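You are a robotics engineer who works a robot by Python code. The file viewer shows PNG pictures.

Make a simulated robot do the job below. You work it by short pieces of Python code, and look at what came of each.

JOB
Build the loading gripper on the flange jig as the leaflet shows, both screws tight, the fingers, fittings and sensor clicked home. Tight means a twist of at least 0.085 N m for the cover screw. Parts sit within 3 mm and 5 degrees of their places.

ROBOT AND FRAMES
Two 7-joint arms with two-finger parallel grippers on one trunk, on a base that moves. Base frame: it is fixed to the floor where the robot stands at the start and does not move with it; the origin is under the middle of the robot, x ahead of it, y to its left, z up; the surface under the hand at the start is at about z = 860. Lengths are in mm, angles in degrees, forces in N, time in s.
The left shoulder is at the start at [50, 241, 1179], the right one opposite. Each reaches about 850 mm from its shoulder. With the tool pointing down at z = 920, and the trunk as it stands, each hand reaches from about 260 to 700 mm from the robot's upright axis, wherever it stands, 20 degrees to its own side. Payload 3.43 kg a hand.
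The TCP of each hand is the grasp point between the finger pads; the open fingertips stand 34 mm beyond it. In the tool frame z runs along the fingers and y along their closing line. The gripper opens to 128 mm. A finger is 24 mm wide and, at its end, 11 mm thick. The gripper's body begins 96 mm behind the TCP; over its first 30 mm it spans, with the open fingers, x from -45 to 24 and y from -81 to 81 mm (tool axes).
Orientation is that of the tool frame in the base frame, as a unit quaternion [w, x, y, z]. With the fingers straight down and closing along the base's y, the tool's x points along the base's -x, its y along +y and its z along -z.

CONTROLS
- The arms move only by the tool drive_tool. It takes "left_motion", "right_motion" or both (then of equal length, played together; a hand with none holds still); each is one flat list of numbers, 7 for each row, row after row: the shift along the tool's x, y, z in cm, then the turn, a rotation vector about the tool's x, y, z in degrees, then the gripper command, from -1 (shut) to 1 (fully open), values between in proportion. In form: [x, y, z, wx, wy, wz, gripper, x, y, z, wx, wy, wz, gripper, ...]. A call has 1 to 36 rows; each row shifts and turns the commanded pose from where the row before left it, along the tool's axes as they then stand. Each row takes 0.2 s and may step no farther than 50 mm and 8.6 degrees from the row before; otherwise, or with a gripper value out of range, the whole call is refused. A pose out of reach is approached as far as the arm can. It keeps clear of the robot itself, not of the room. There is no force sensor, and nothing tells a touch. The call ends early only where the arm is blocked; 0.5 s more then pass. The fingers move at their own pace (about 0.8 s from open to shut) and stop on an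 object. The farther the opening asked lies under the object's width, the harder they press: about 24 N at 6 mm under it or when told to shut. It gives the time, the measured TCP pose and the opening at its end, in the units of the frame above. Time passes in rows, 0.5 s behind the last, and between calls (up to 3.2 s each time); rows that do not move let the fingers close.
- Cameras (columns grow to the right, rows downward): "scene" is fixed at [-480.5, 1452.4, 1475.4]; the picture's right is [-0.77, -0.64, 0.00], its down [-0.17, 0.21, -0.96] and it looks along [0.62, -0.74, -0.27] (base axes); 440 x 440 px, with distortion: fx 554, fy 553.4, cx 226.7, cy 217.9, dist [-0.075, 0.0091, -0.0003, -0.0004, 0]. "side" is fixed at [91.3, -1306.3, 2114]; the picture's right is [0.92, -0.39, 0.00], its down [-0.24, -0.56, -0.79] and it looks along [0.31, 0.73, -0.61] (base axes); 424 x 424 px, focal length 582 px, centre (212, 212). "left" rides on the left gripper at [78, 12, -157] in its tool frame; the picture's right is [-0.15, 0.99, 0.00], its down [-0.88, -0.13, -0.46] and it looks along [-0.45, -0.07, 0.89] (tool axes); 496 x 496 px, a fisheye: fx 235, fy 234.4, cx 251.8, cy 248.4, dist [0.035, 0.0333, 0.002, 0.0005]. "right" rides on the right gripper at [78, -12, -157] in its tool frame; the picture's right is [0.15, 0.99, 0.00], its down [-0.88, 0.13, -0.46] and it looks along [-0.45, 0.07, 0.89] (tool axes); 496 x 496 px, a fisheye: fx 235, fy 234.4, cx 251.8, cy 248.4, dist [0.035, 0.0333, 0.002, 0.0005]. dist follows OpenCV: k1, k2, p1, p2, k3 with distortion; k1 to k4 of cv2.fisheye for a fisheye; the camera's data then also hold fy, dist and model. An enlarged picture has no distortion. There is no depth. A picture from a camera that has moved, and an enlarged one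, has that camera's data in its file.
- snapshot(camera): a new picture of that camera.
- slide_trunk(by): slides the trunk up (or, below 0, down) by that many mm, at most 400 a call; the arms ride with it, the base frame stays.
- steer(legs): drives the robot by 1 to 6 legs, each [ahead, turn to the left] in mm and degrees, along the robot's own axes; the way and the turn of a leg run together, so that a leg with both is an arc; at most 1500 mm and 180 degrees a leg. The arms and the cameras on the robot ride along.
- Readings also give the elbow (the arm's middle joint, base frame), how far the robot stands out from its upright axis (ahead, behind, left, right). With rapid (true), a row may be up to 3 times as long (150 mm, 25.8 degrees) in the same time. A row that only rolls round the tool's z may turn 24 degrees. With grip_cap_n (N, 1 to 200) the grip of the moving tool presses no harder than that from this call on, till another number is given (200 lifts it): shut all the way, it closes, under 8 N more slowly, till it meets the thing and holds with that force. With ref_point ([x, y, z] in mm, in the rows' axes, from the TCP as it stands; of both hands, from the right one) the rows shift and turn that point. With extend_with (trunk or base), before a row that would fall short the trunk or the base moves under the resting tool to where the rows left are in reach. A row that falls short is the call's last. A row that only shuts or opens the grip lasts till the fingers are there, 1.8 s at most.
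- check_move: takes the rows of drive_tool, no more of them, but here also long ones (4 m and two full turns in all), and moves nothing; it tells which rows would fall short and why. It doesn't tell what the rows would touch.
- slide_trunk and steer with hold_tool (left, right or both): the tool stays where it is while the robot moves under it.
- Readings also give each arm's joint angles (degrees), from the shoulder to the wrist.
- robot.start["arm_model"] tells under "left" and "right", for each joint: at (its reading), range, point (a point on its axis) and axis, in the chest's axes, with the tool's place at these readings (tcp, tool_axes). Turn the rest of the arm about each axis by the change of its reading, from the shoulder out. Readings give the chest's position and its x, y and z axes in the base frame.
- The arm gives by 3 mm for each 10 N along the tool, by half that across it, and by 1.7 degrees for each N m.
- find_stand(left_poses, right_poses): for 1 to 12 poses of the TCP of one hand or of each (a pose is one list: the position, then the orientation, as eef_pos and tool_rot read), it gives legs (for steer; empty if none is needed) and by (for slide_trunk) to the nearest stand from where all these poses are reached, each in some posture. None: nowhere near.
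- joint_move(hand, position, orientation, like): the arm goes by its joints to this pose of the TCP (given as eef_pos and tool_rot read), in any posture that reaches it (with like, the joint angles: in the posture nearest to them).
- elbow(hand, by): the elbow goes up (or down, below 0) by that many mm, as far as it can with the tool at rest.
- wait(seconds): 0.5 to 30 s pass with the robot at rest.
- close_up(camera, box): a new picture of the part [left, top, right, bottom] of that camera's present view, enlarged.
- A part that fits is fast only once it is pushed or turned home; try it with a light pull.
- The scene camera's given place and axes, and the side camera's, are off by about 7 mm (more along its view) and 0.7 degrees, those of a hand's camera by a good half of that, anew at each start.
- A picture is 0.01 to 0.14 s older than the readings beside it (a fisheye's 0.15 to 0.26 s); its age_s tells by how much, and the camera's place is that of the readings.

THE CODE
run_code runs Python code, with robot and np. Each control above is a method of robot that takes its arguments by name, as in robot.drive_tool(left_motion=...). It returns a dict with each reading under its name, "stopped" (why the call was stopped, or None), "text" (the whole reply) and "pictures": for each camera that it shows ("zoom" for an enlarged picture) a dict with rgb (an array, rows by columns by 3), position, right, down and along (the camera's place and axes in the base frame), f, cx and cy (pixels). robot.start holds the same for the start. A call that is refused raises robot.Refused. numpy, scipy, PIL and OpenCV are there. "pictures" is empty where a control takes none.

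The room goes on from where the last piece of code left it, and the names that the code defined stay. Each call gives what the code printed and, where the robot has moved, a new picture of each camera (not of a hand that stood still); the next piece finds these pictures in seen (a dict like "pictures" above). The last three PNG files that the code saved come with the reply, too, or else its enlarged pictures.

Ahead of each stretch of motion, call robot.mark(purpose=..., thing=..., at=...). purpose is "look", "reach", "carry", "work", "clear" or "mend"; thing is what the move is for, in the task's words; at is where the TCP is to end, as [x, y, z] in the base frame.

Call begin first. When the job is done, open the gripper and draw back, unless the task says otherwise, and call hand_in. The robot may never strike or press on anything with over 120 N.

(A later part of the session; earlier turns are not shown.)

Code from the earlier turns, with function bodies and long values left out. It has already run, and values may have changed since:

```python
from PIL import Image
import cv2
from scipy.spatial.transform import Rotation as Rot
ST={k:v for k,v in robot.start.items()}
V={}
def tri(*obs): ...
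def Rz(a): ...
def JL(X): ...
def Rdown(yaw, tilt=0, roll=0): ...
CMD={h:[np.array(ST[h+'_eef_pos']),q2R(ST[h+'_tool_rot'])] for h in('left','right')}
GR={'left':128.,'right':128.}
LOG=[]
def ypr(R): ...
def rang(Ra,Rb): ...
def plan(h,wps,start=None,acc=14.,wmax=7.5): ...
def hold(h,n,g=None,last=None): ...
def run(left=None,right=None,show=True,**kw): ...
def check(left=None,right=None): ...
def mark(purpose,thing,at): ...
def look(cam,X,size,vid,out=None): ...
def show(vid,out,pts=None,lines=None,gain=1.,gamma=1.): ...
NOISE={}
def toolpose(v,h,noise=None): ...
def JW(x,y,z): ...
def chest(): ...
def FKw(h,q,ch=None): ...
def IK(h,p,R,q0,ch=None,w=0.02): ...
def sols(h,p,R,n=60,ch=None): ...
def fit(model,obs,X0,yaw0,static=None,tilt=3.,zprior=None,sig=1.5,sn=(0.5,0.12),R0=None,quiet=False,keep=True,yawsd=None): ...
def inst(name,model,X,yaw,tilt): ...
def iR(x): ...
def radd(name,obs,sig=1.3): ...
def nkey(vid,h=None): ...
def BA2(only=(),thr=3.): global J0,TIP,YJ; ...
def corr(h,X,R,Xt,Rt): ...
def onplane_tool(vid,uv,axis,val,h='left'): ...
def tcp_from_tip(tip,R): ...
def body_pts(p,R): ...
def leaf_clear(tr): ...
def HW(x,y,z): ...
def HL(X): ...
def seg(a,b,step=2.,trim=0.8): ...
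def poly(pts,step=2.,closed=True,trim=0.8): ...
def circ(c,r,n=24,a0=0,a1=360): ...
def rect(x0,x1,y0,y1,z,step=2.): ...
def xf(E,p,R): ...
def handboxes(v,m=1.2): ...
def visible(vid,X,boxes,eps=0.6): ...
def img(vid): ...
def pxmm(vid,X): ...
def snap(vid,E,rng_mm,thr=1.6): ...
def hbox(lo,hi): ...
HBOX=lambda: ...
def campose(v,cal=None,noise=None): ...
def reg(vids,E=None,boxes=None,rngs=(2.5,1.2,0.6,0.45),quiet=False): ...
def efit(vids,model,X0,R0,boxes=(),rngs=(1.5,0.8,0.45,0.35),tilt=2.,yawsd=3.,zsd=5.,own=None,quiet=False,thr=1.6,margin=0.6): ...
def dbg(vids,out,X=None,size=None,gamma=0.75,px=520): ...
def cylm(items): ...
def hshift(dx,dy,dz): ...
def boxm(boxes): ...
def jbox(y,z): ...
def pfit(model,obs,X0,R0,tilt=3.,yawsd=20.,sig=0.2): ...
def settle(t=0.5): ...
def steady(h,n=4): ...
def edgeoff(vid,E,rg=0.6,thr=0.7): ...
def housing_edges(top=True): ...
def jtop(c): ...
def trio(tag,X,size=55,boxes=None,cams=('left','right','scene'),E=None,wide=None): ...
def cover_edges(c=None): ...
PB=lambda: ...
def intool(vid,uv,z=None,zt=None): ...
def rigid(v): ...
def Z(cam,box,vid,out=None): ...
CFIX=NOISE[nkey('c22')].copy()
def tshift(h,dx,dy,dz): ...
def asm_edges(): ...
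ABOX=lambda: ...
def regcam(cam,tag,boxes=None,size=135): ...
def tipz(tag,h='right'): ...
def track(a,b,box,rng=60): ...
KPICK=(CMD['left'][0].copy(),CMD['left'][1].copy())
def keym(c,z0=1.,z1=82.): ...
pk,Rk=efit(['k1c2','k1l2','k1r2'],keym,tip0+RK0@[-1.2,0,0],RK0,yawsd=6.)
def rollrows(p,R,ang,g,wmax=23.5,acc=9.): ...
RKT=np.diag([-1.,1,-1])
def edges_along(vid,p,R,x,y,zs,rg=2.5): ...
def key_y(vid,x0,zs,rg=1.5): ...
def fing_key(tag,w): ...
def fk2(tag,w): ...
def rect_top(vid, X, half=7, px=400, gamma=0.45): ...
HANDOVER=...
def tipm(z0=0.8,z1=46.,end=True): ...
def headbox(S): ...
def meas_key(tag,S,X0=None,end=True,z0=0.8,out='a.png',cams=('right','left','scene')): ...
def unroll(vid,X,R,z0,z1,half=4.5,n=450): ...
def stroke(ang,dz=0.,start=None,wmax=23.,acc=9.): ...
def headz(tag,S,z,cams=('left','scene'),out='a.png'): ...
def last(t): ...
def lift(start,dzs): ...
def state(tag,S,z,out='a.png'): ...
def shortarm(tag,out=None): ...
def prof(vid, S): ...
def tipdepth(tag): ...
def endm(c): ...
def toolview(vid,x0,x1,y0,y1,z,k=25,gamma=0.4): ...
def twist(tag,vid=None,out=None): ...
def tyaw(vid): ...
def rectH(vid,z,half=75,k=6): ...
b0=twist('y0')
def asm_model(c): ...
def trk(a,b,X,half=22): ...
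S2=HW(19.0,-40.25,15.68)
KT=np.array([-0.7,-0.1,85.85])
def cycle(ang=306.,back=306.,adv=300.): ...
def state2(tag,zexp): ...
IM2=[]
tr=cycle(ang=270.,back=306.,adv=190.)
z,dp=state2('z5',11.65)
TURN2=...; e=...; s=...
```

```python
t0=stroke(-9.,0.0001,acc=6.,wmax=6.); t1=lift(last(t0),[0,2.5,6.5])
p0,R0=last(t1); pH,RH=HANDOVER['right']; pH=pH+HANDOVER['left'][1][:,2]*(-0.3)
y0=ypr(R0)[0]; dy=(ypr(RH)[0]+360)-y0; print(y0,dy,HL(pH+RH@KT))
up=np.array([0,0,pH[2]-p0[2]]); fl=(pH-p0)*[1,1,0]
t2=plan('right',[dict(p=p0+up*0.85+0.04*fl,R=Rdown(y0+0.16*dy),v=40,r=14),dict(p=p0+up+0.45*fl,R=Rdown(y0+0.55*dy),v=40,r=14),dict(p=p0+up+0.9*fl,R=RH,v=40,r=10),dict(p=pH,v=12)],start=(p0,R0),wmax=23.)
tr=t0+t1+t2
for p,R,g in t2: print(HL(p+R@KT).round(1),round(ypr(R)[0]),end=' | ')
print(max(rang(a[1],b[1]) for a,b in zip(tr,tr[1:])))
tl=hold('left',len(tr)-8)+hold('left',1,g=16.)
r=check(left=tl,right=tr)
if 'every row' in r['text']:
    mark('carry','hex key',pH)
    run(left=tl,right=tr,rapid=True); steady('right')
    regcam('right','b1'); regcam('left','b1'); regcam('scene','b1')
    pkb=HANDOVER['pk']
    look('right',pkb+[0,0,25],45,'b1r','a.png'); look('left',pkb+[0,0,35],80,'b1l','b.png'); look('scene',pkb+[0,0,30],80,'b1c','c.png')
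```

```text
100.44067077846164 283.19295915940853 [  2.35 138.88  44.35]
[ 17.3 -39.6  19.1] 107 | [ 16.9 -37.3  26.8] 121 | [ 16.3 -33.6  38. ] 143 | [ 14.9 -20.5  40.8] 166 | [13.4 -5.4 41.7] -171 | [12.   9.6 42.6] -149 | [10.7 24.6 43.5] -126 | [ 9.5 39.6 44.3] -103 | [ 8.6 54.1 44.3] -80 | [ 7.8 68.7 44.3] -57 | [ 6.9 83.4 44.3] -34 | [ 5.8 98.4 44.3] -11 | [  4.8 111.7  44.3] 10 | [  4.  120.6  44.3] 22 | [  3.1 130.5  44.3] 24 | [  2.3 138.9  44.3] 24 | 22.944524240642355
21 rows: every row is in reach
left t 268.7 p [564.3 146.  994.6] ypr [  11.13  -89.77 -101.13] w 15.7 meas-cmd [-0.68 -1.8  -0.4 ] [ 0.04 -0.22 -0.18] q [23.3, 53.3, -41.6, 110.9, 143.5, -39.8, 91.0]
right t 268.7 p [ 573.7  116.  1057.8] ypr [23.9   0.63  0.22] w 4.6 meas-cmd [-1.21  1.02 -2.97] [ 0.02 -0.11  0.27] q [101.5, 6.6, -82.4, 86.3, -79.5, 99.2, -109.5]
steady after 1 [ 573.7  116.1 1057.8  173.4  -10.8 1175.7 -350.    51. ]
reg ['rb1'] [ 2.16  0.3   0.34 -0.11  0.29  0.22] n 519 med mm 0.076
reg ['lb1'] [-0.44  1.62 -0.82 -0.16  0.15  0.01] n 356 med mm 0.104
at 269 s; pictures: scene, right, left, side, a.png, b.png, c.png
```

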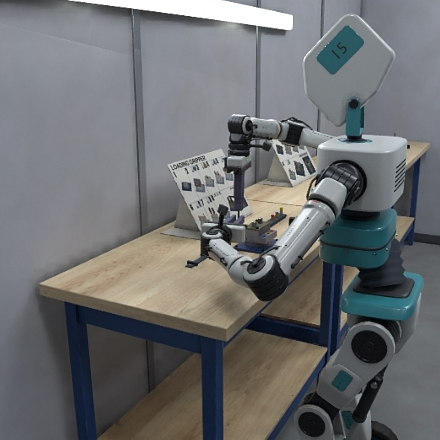

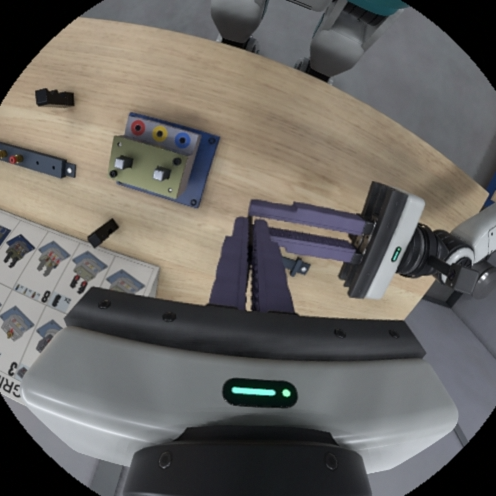

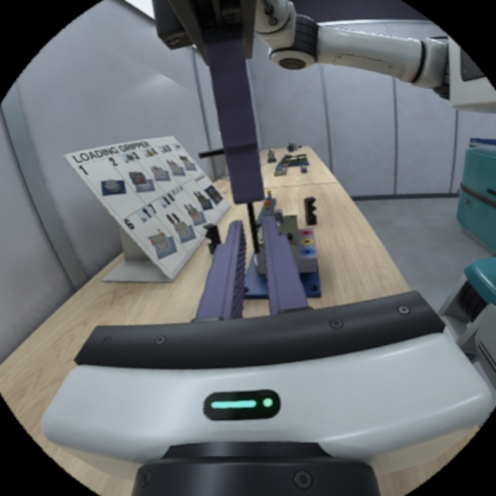

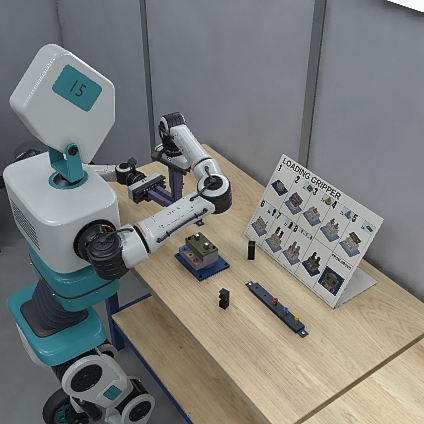

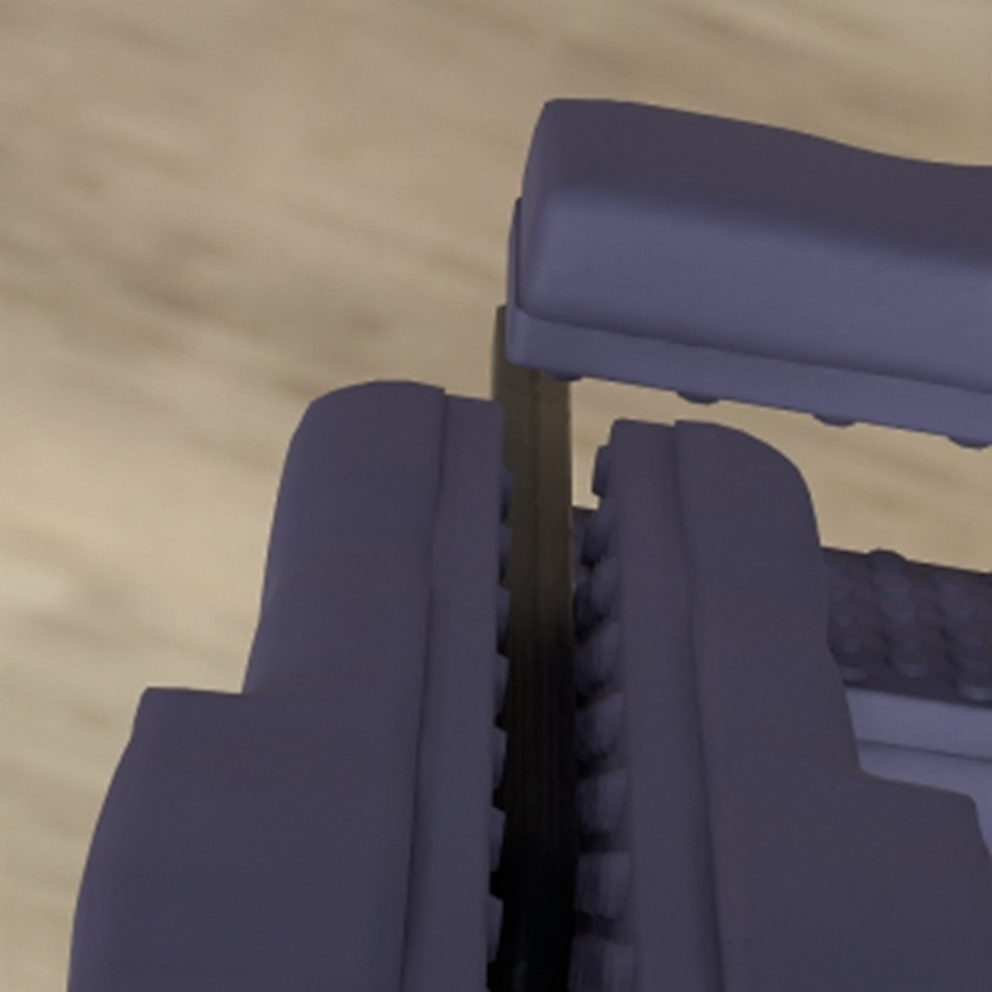

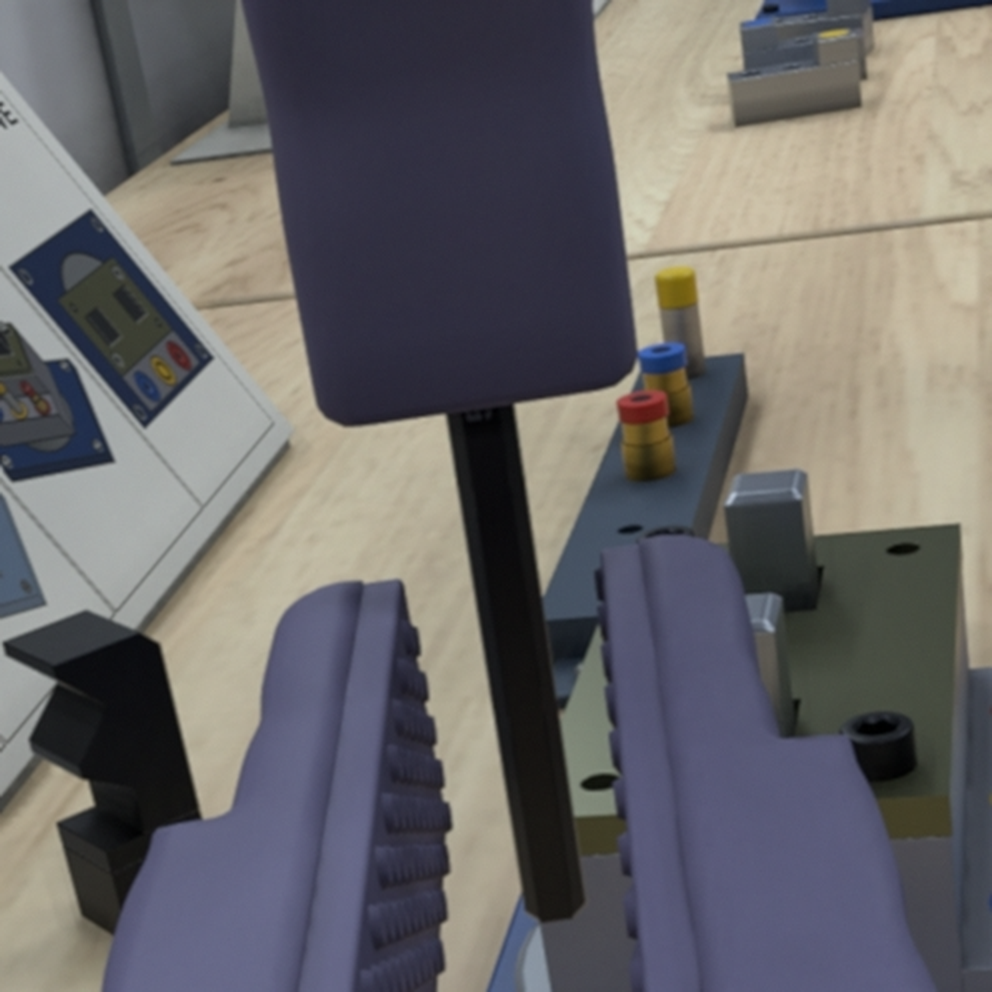

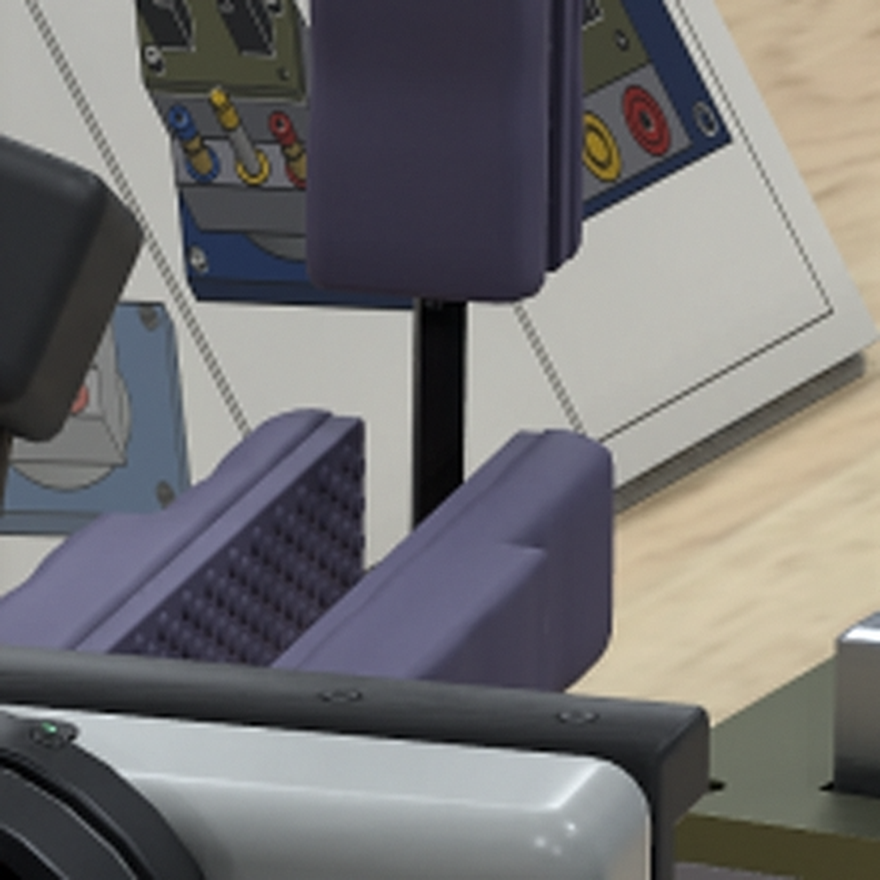

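```python
tp,tR=toolpose(V['rb1'],'right'); Xk,Rkk=efit(['b1r','b1l','b1c'],tipm(1,50),tp+tR@KT,tR@RKT,yawsd=0.3,tilt=0.5,zsd=1.)
lp,lR=toolpose(V['lb1'],'left'); print('tip in left tool',(Xk-lp)@lR,'at 30 mm',(Xk+30*Rkk[:,2]-lp)@lR)
lp0,lR0=toolpose(V['lk1'],'left'); print('before',(pk-lp0)@lR0,(pk+30*Rk[:,2]-lp0)@lR0)
F1=np.array([591,-222,859.5]); F2=np.array([756,-63,859.5])
for nm,F in(('f1',F1),('f2',F2)):
    vs=[]
    for cam,k in(('scene','c'),('side','s'),('right','r'),('left','l')):
        look(cam,F+[0,0,30],90,nm+k); vs.append(nm+k)
    Image.fromarray(np.hstack([cv2.resize(((V[v]['rgb']/255.)**0.55*255).astype(np.uint8),(450,450),interpolation=cv2.INTER_CUBIC) for v in vs])).save(nm+'.png')
Z('left',[95,195,205,265],'leaf7','c.png')
```

```text
efit [576.7  117.28 972.23] H frame [  3.18 140.2   41.64] dyaw,pitch,roll [12.03 -0.55  0.58] sd [0.05 0.06 0.08 0.11 0.1  0.36] n [38, 96, 34] med 0.056
tip in left tool [-21.03   0.13  32.77] at 30 mm [ 8.97  0.4  33.12]
before [-19.    -0.09  34.56] [11.    0.11 34.7 ]
at 269 s; pictures: f1.png, f2.png, c.png
```

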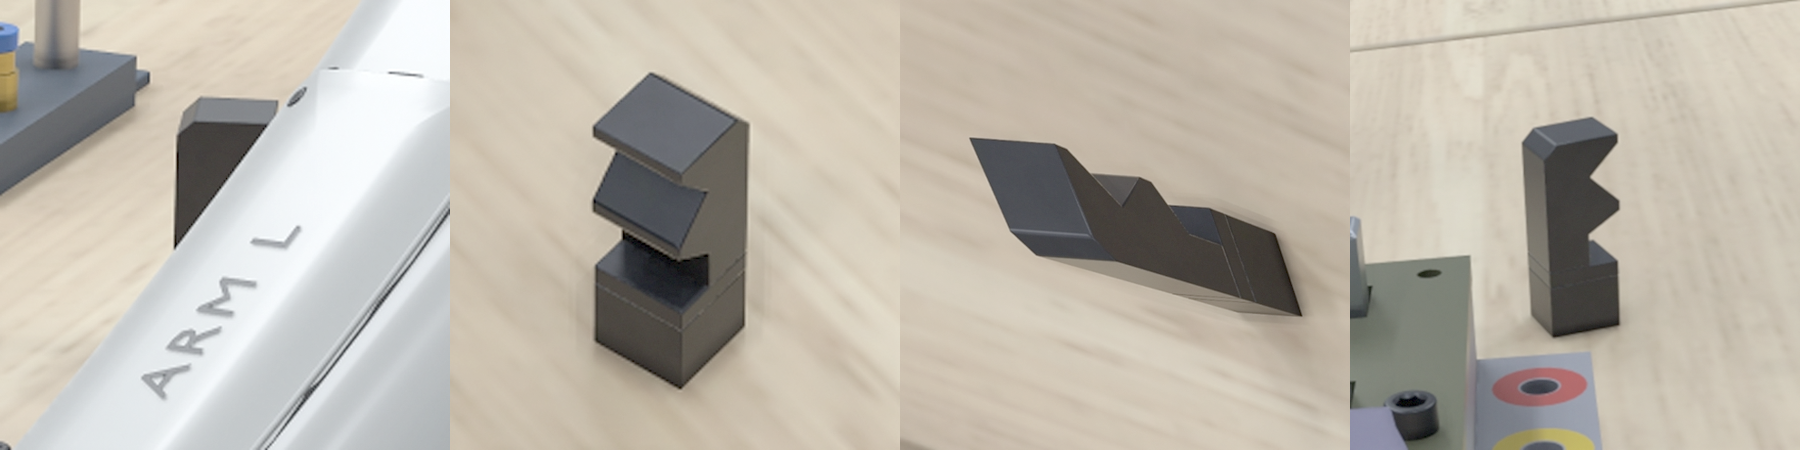

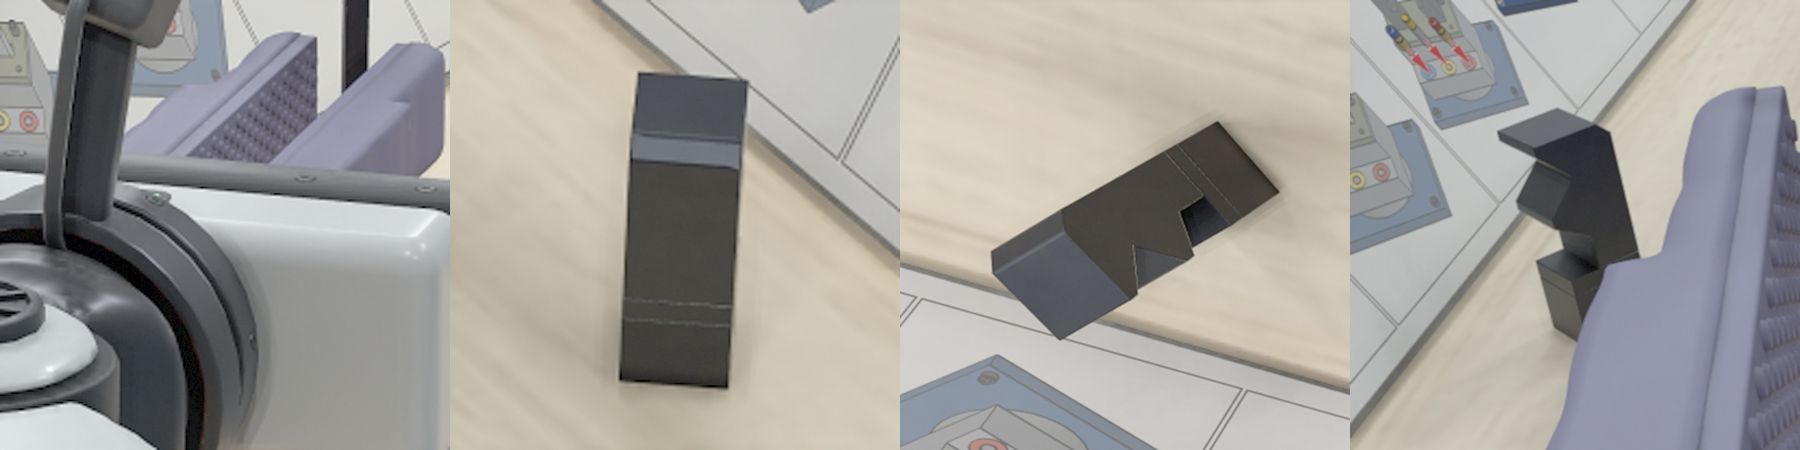

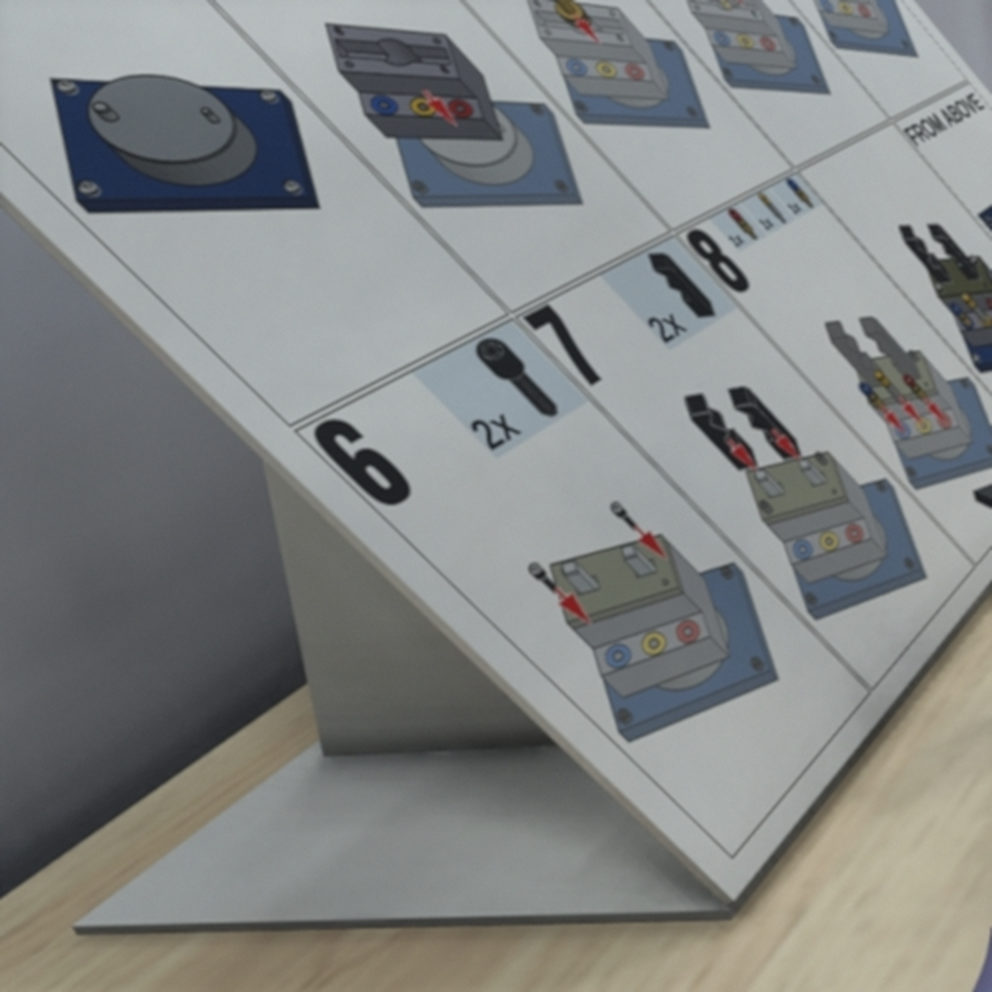

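```python
FW=10.75; FH=61.
def fingm(c):
    E=[]; w=FW
    # base: vertical corner edges (silhouette only), bottom edges that face the camera
    for sx in(1,-1):
        for sy in(1,-1):
            n=int(sx*c[0]>w)+int(sy*c[1]>w)
            if n==1: E.append(seg((sx*w,sy*w,0),(sx*w,sy*w,20 if sx>0 else 56),1.2))
    for s in(1,-1):
        if s*c[0]>w: E.append(seg((s*w,-w,0),(s*w,w,0),1.2))
        if s*c[1]>w: E.append(seg((-w,s*w,0),(w,s*w,0),1.2))
        if not s*c[1]>w and c[2]>FH: E.append(seg((-6.5,s*w,FH),(w,s*w,FH),1.2))
    if c[0]<w and c[2]>FH: E.append(seg((w,-w,FH),(w,w,FH),1.2))
    return np.vstack(E)
NOISE[nkey('f1c')]=CFIX.copy(); print([ (k,v) for k,v in NOISE.items() if k[0]=='side'][-2:])
pF1,RF1=efit(['f1s','f1r','f1l'],fingm,F1,Rz(209),rngs=(3,2,1.2,0.7,0.5),tilt=0.05,zsd=0.5,yawsd=5.)
pF2,RF2=efit(['f2s','f2r','f2l'],fingm,F2,Rz(60),rngs=(3,2,1.2,0.7,0.5),tilt=0.05,zsd=0.5,yawsd=5.)
dbg(['f1s','f1r','f1l'],'a.png',gamma=0.6); dbg(['f2s','f2r','f2l'],'b.png',gamma=0.6)
```

```text
[]
efit [ 590.33 -221.39  859.91] H frame [ -54.09 -193.87  -70.68] dyaw,pitch,roll [-161.68    0.64   -1.17] sd [0.03 0.07 0.05 0.1  0.07 0.19] n [92, 127, 127] med 0.122
efit [755.86 -63.91 859.27] H frame [140.64 -74.36 -71.32] dyaw,pitch,roll [48.52  0.    0.02] sd [0.04 0.05 0.04 0.05 0.06 0.16] n [127, 93, 50] med 0.097
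at 269 s; pictures: a.png, b.png
```

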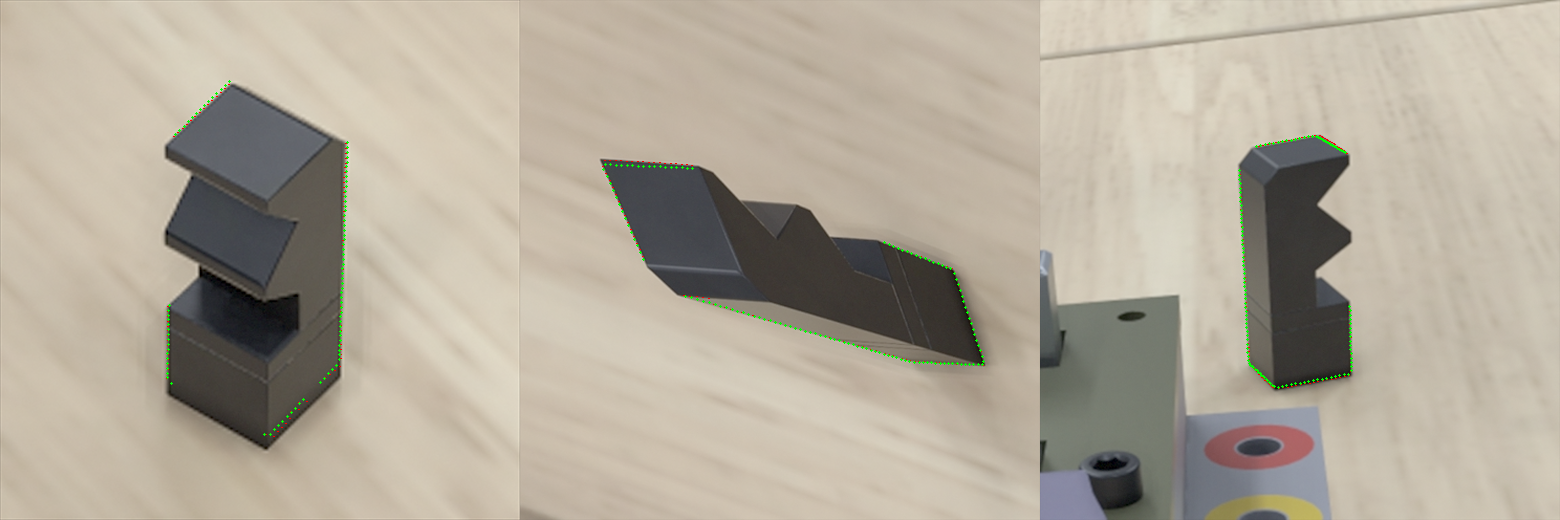

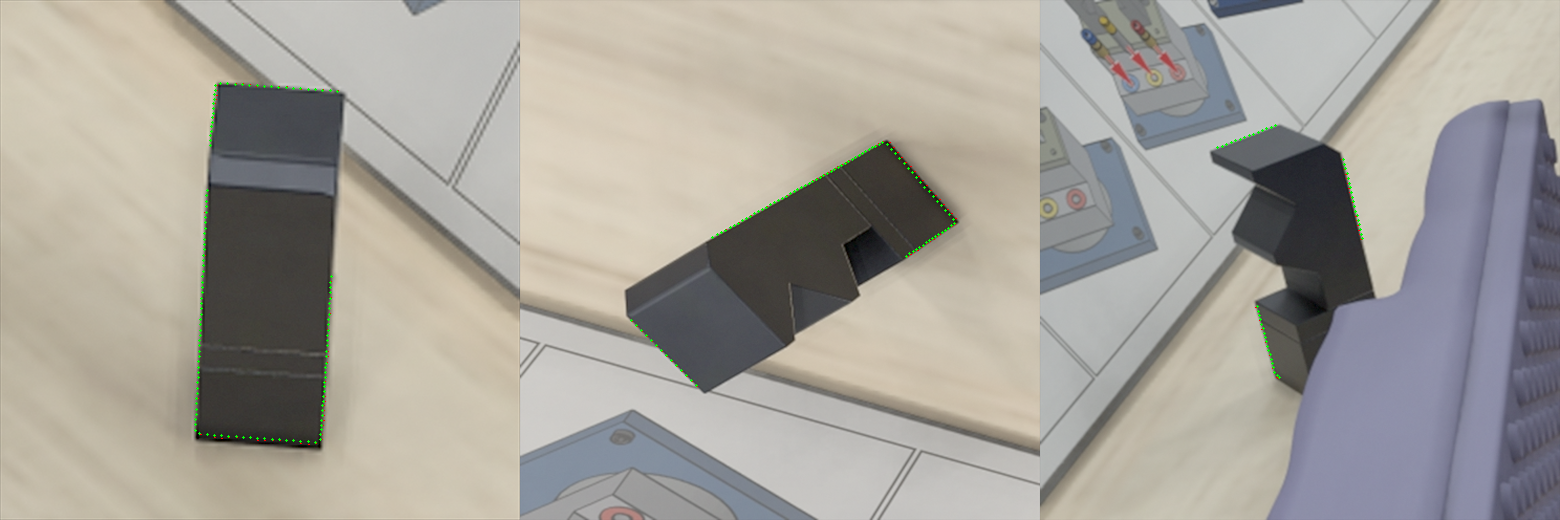

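```python
mark('reach','hex key',CMD['left'][0])
run(left=hold('left',2,g=0.)); print(ST['left_grip_width'])
print([ (l['time_s'],l['left_joint angles']) for l in LOG if 'left_joint angles' in l and 112<l['time_s']<133][::2])
pK,RK=KPICK; print(pK,ypr(RK))
pl,Rl=CMD['left']
pKh=pK+RK@[2.0,0,0]*1+[0,0,8.]
GR['left']=0.
tl=hold('left',7)+plan('left',[dict(p=pl+0.25*(pKh-pl)*[1,1,0]+[0,0,5],R=Rot.from_rotvec(0.25*Rot.from_matrix(RK@Rl.T).as_rotvec()).as_matrix()@Rl,v=40,r=30),dict(p=pKh+[0,0,45],R=RK,v=40,r=25),dict(p=pKh,v=18)],wmax=8.3)
keypts=np.array([[-21,0,33],[72,0,33],[72,-33,33],[105,12,-157],[0,72,-96],[0,-72,-96],[12,13,34],[-12,13,34],[12,-13,34],[-12,-13,34]])
for p,R,g in tl[7::2]: B=keypts@R.T+p; print(JL(B[1]).round(),B[:3,2].min().round(),B[3:,2].min().round(),end=' | ')
print('leaf',leaf_clear(tl))
check(left=tl)
```

```text
left t 270.1 p [564.1 145.9 994.6] ypr [ 22.59 -89.71 -89.97] w 4.7 meas-cmd [-0.88 -1.9  -0.4 ] [ 0.11 -0.27  0.11] q [23.3, 53.3, -41.6, 110.9, 143.4, -39.8, 91.0]
4.7
[(113.1, [86.9, 33.0, -76.0, 102.4, 90.1, -102.5, 68.4]), (115.7, [86.9, 33.0, -76.0, 102.4, 90.1, -102.5, 68.4]), (119.9, [76.8, 52.0, -81.0, 105.7, 81.7, -90.7, 52.2]), (121.3, [76.0, 51.9, -81.3, 105.4, 81.0, -90.0, 52.6]), (123.4, [78.5, 52.1, -79.4, 105.9, 83.6, -93.4, 52.7]), (130.4, [19.2, 51.1, -40.9, 107.2, 137.9, -41.5, -89.9])]
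[555.22 332.03 895.3 ] [12.74 -0.    0.  ]
[   3.  141. 1067.] 974.0 982.0 | [  -7.  151. 1063.] 972.0 979.0 | [ -20.  167. 1054.] 969.0 974.0 | [ -33.  188. 1032.] 958.0 960.0 | [ -43.  215. 1006.] 946.0 947.0 | [-50. 247. 980.] 936.0 935.0 | [-52. 283. 955.] 928.0 926.0 | [-50. 322. 931.] 920.0 919.0 | [-45. 352. 910.] 910.0 909.0 | [-45. 354. 879.] 879.0 878.0 | leaf 225.4
27 rows: every row is in reach
at 270 s; pictures: scene, left, side
```

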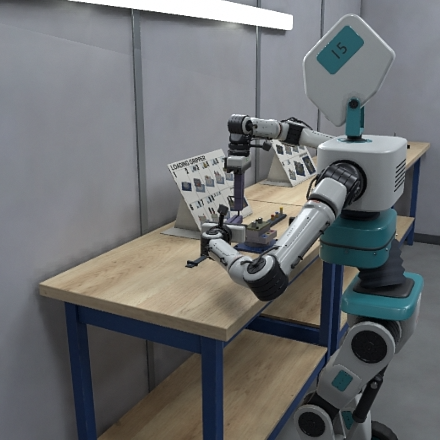

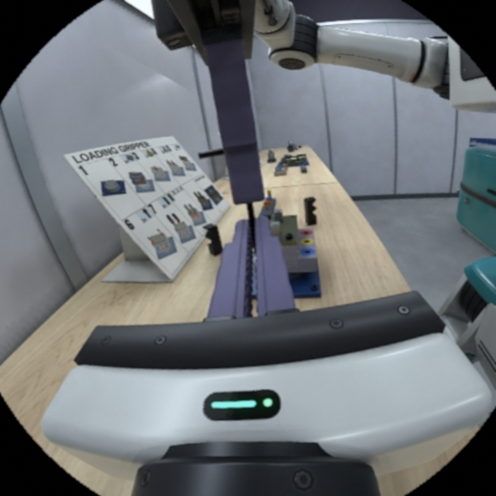

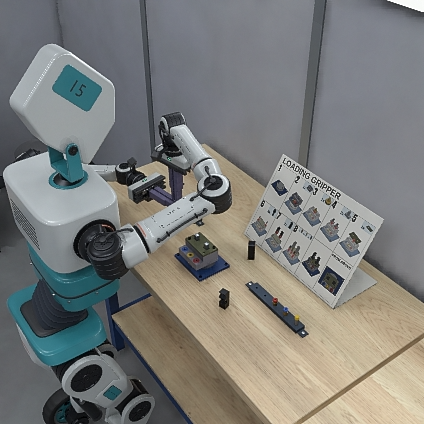

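```python
pr,Rr=CMD['right']; yF1=210.3
RG=Rdown(yF1); pG=np.array([590.5,-221.5,859.6+FH-32+34])
y0=ypr(Rr)[0]; dy=(yF1-360)-y0
e1=pr+Rr[:,0]*30+[0,0,6]
t2=plan('right',[dict(p=e1,g=40,v=22,r=10),dict(p=e1+[8,-60,4],R=Rdown(y0+0.08*dy),v=45,r=25),dict(p=0.45*e1+0.55*pG+[0,0,38],R=Rdown(y0+0.6*dy),v=45,r=40),dict(p=pG+[0,0,58],R=RG,v=45,r=20),dict(p=pG,v=22)],wmax=17.)
tr=hold('right',3,g=40.)+[(p,R,40.) for p,R,g in t2]
tl=hold('left',8)+tl[7:]
N=max(len(tl),len(tr)); print(len(tl),len(tr))
kp=np.array([[x,0,33] for x in np.linspace(-21,72,12)]+[[72,y,33] for y in(-11,-22,-33)])
def boxdist(P,p,R,lo,hi):
    o=(P-p)@R; return np.linalg.norm(np.maximum(np.maximum(lo-o,o-hi),0),axis=1).min()
ds=[]
for i in range(N):
    pl_,Rl_,_=tl[min(i,len(tl)-1)]; p,R,g=tr[min(i,len(tr)-1)]; P=kp@Rl_.T+pl_
    ds.append(round(min(boxdist(P,p,R,np.array([-13,20,-96]),np.array([13,38,34])),boxdist(P,p,R,np.array([-13,-38,-96]),np.array([13,-20,34])))))
print(ds); print([int(p[2]-34) for p,R,g in tr], leaf_clear(tr), max(rang(a[1],b[1]) for a,b in zip(tr,tr[1:])))
r=check(left=tl,right=tr)
if 'every row' in r['text'] and min(ds)>=10:
    mark('reach','finger',pG)
    run(left=tl,right=tr,rapid=True); steady('right')
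    regcam('right','g1'); 
    vs=[]
    for cam,k in(('scene','c'),('side','s'),('right','r')):
        look(cam,pF1+[0,0,30],90,'g1'+k); vs.append('g1'+k)
    Image.fromarray(np.hstack([cv2.resize(((V[v]['rgb']/255.)**0.55*255).astype(np.uint8),(520,520),interpolation=cv2.INTER_CUBIC) for v in vs])).save('a.png')
    look('scene',JW(0,350,880),130,'kd0c','b.png'); look('left',JW(0,345,870),150,'kd0l','c.png')
```

```text
28 19
[19, 19, 19, 19, 25, 25, 43, 69, 92, 126, 167, 213, 248, 283, 318, 339, 350, 362, 375, 390, 407, 425, 444, 463, 473, 475, 475, 475]
[1026, 1026, 1026, 1028, 1032, 1034, 1033, 1024, 1015, 1005, 996, 985, 973, 961, 951, 937, 917, 897, 888] 227.4 18.793587454851533
28 rows: every row is in reach
left t 276.6 p [554.2 328.7 903.6] ypr [12.86  0.11 -0.01] w 4.7 meas-cmd [ 0.93 -2.89  0.3 ] [ 0.01 -0.11  0.11] q [64.6, 50.0, -66.3, 105.8, 75.4, -97.8, 51.1]
right t 276.6 p [ 590.5 -220.2  919.2] ypr [-149.62   -0.17   -0.19] w 39.7 meas-cmd [ 0.   1.3 -3.4] [ 0.25 -0.05  0.08] q [92.2, 71.6, -98.9, 125.4, -93.3, 83.9, 36.7]
steady after 2 [ 590.5 -220.2  919.2  173.9  -11.5 1187.6 -358.    43. ]
reg ['rg1'] [ 2.3  -0.12  1.96 -0.1  -0.02  0.09] n 382 med mm 0.075
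at 278 s; pictures: scene, right, left, side, a.png, b.png, c.png
```

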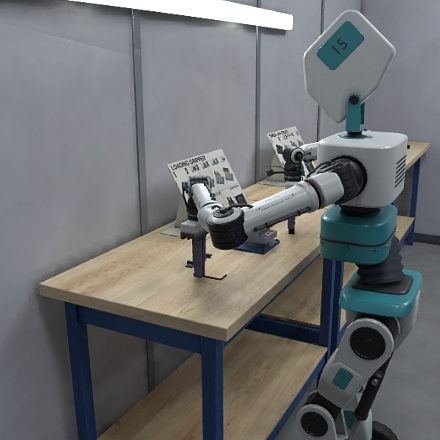

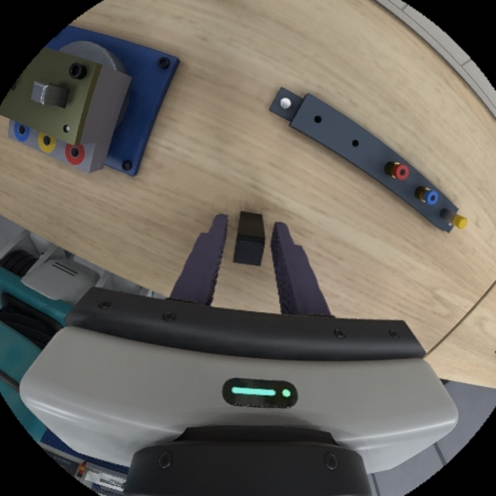

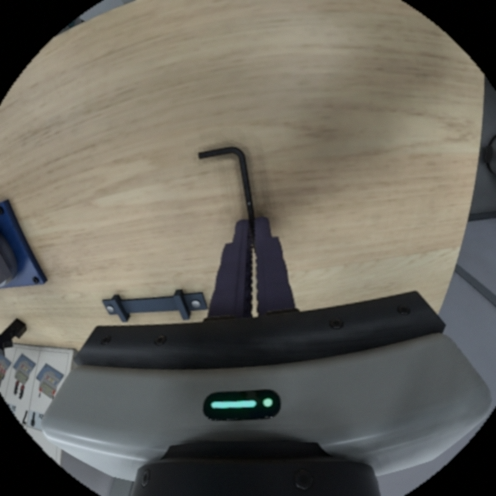

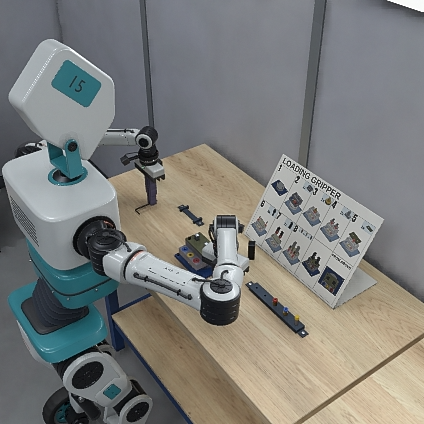

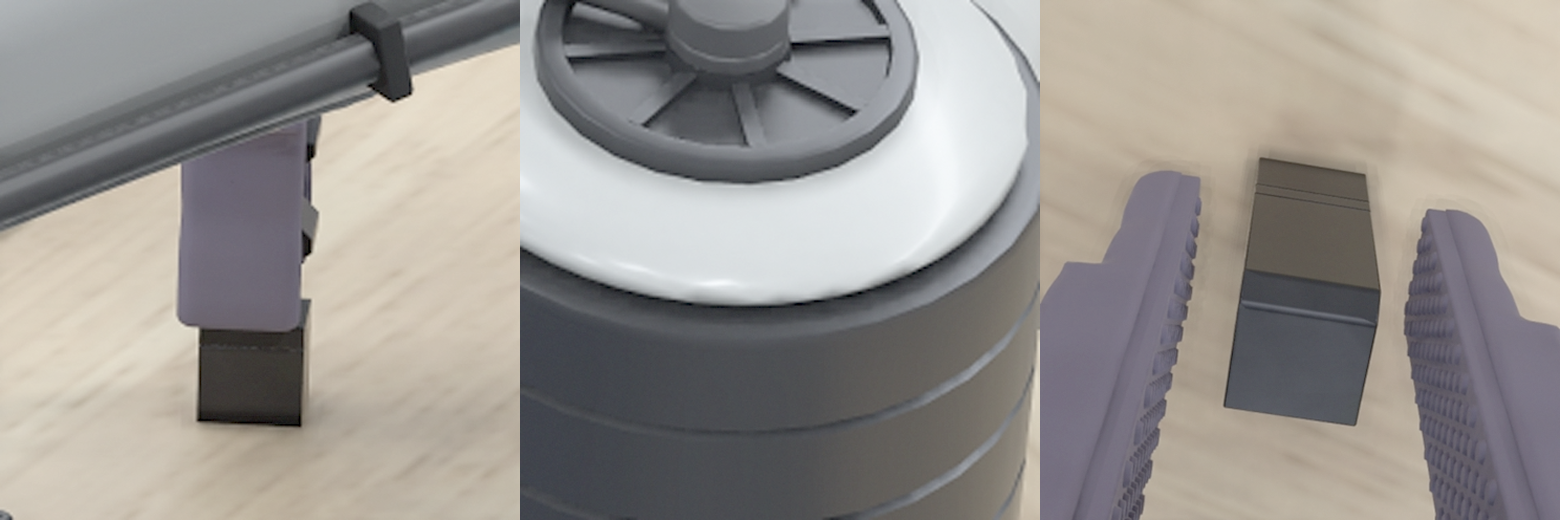

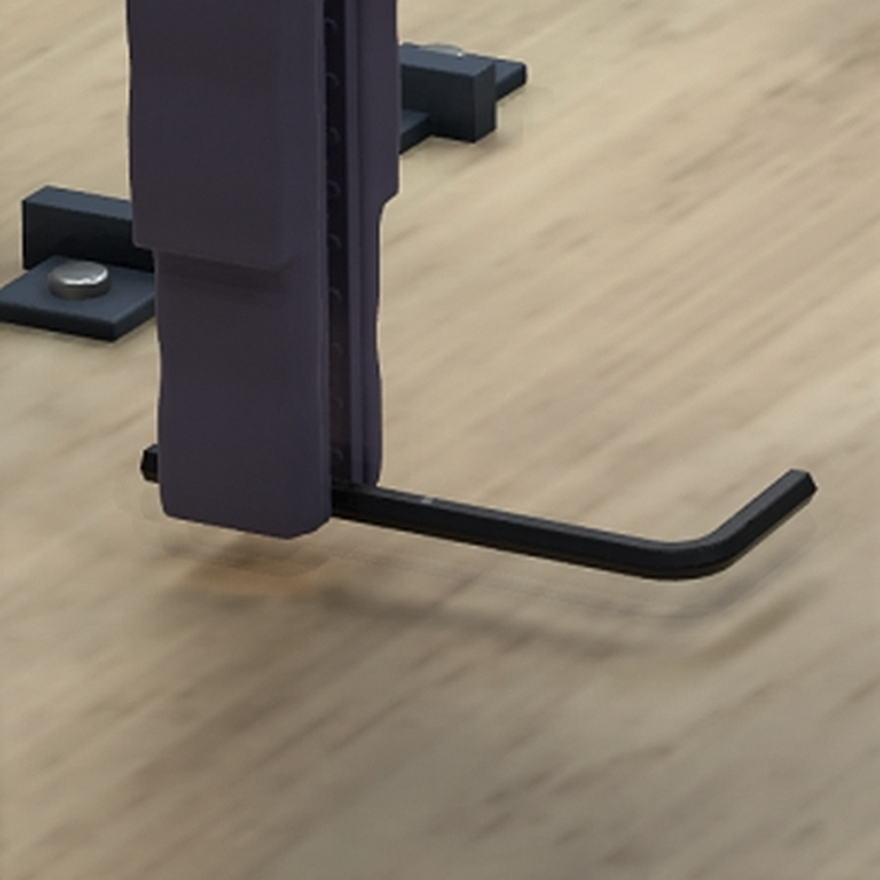

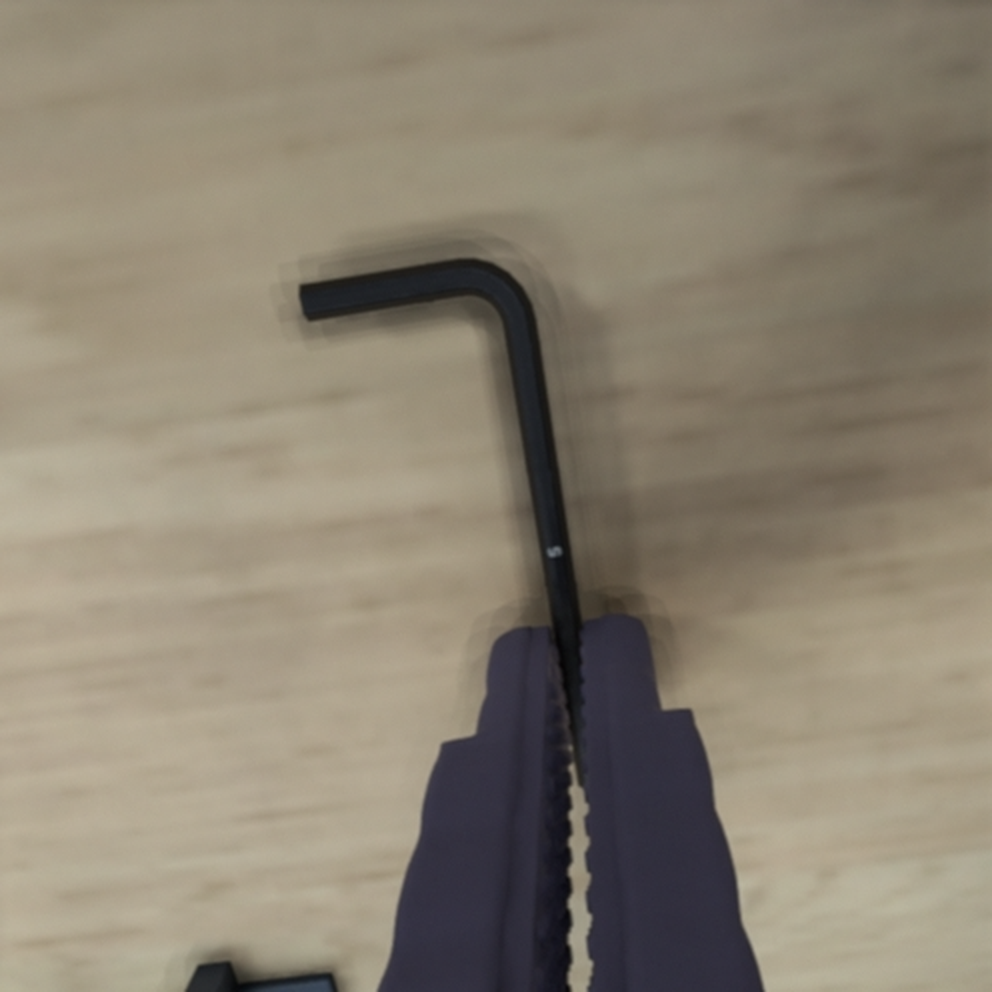

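```python
print([ (l['time_s'],l['left_eef_pos'],ypr(Rot.from_quat(np.roll(l['left_tool_rot'],-1)).as_matrix()),l['left_elbow']) for l in LOG if 'left_joint angles' in l and 112<l['time_s']<114][:1])
print(ST['left_elbow'])
NOISE[nkey('kd0c')]=CFIX.copy()
print('short tip',tri(('kd0c',(806,483)),('kd0l',(305,302))),'5 mark',tri(('kd0c',(426,499)),('kd0l',(554,552))))
def fingm2(c):
    E=[fingm(c)]; w=FW
    if c[0]<-w: E+= [seg((-w,s*w,0),(-w,s*w,56),1.2) for s in(1,-1)]+[seg((-w,-w,56.8),(-w,w,56.8),1.2)][:0]
    return np.vstack(E)
NOISE[nkey('g1c')]=CFIX.copy()
pF1b,RF1b=efit(['g1r','g1c'],fingm,np.r_[pF1[:2],859.4],Rz(210.3),rngs=(2,1.2,0.7,0.5),tilt=0.1,zsd=0.5,yawsd=5.)
dbg(['g1r','g1c'],'a.png',gamma=0.6,px=700)
tp,tR=toolpose(V['rg1'],'right'); print('base in tool',(pF1b-tp)@tR,'top',(pF1b+FH*RF1b[:,2]-tp)@tR,'rel',Rot.from_matrix((tR@RKT).T@RF1b).as_euler('ZYX',degrees=True))
```

```text
[(113.1, [577.9, 214.0, 999.2], array([12.4, -0. ,  0. ]), [396.5, 446.0, 1170.5])]
[307.7, 499.3, 1104.9]
short tip (array([492.08, 281.59, 870.68]), [0.32, 0.32]) 5 mark (array([529.49, 323.61, 871.77]), [0.13, 0.13])
efit [ 590.99 -222.96  858.67] H frame [ -53.76 -195.55  -71.92] dyaw,pitch,roll [-160.82    1.93    0.34] sd [0.05 0.07 0.09 0.1  0.12 0.22] n [152, 70] med 0.166
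base in tool [-2.88  0.32 62.43] top [-4.89 -0.03  1.46] rel [0.63 1.89 0.35]
at 278 s; pictures: a.png
```

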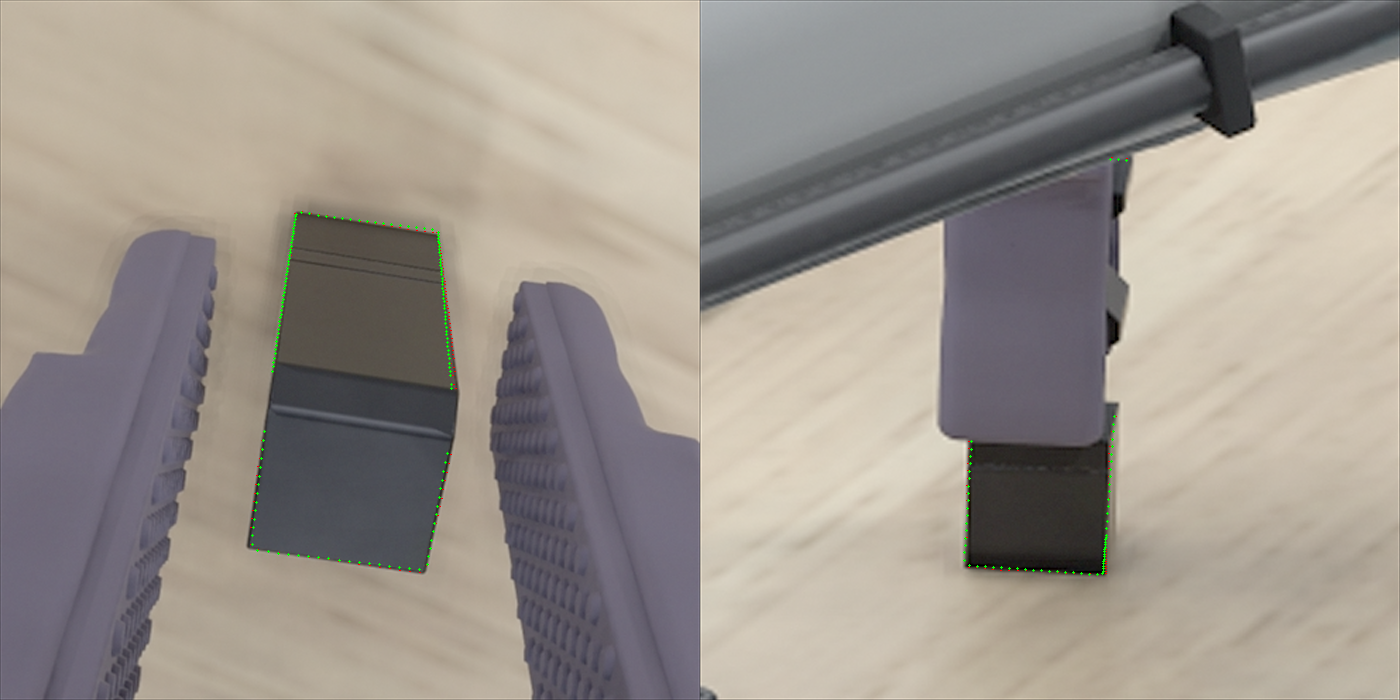

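```python
pl,Rl=CMD['left']
tl=[(pl+[0,0,-d],Rl,0.) for d in(3,6.5,8.7,9.3)]+[(pl+[0,0,-9.3],Rl,0.)]+[(pl+[0,0,-9.3],Rl,16.)]*3
mark('carry','hex key',tl[-1][0])
run(left=tl,right=hold('right',1,g=0.)); settle(0.5)
look('scene',JW(0,350,880),130,'kd1c','b.png')
regcam('right','g2'); NOISE[nkey('rg2','scene')]=CFIX.copy()
for cam,k in(('scene','c'),('right','r')): look(cam,pF1+[0,0,30],80,'g2'+k)
show('g2r','a.png',gamma=0.6)
```

```text
left t 279.7 p [555.3 330.9 893.5] ypr [12.86 -0.    0.  ] w 15.3 meas-cmd [ 2.03 -0.69 -0.5 ] [0.   0.   0.11] q [63.8, 49.9, -66.6, 105.4, 74.6, -96.9, 50.8]
right t 279.7 p [ 590.4 -220.2  919.2] ypr [-149.51   -0.17   -0.19] w 22.0 meas-cmd [-0.1  1.3 -3.4] [ 0.25 -0.05  0.19] q [92.2, 71.6, -98.9, 125.4, -93.4, 83.9, 36.7]
reg ['rg2'] [ 2.32 -0.14  1.96 -0.08 -0.07  0.1 ] n 382 med mm 0.072
at 280 s; pictures: scene, right, left, side, b.png, a.png
```

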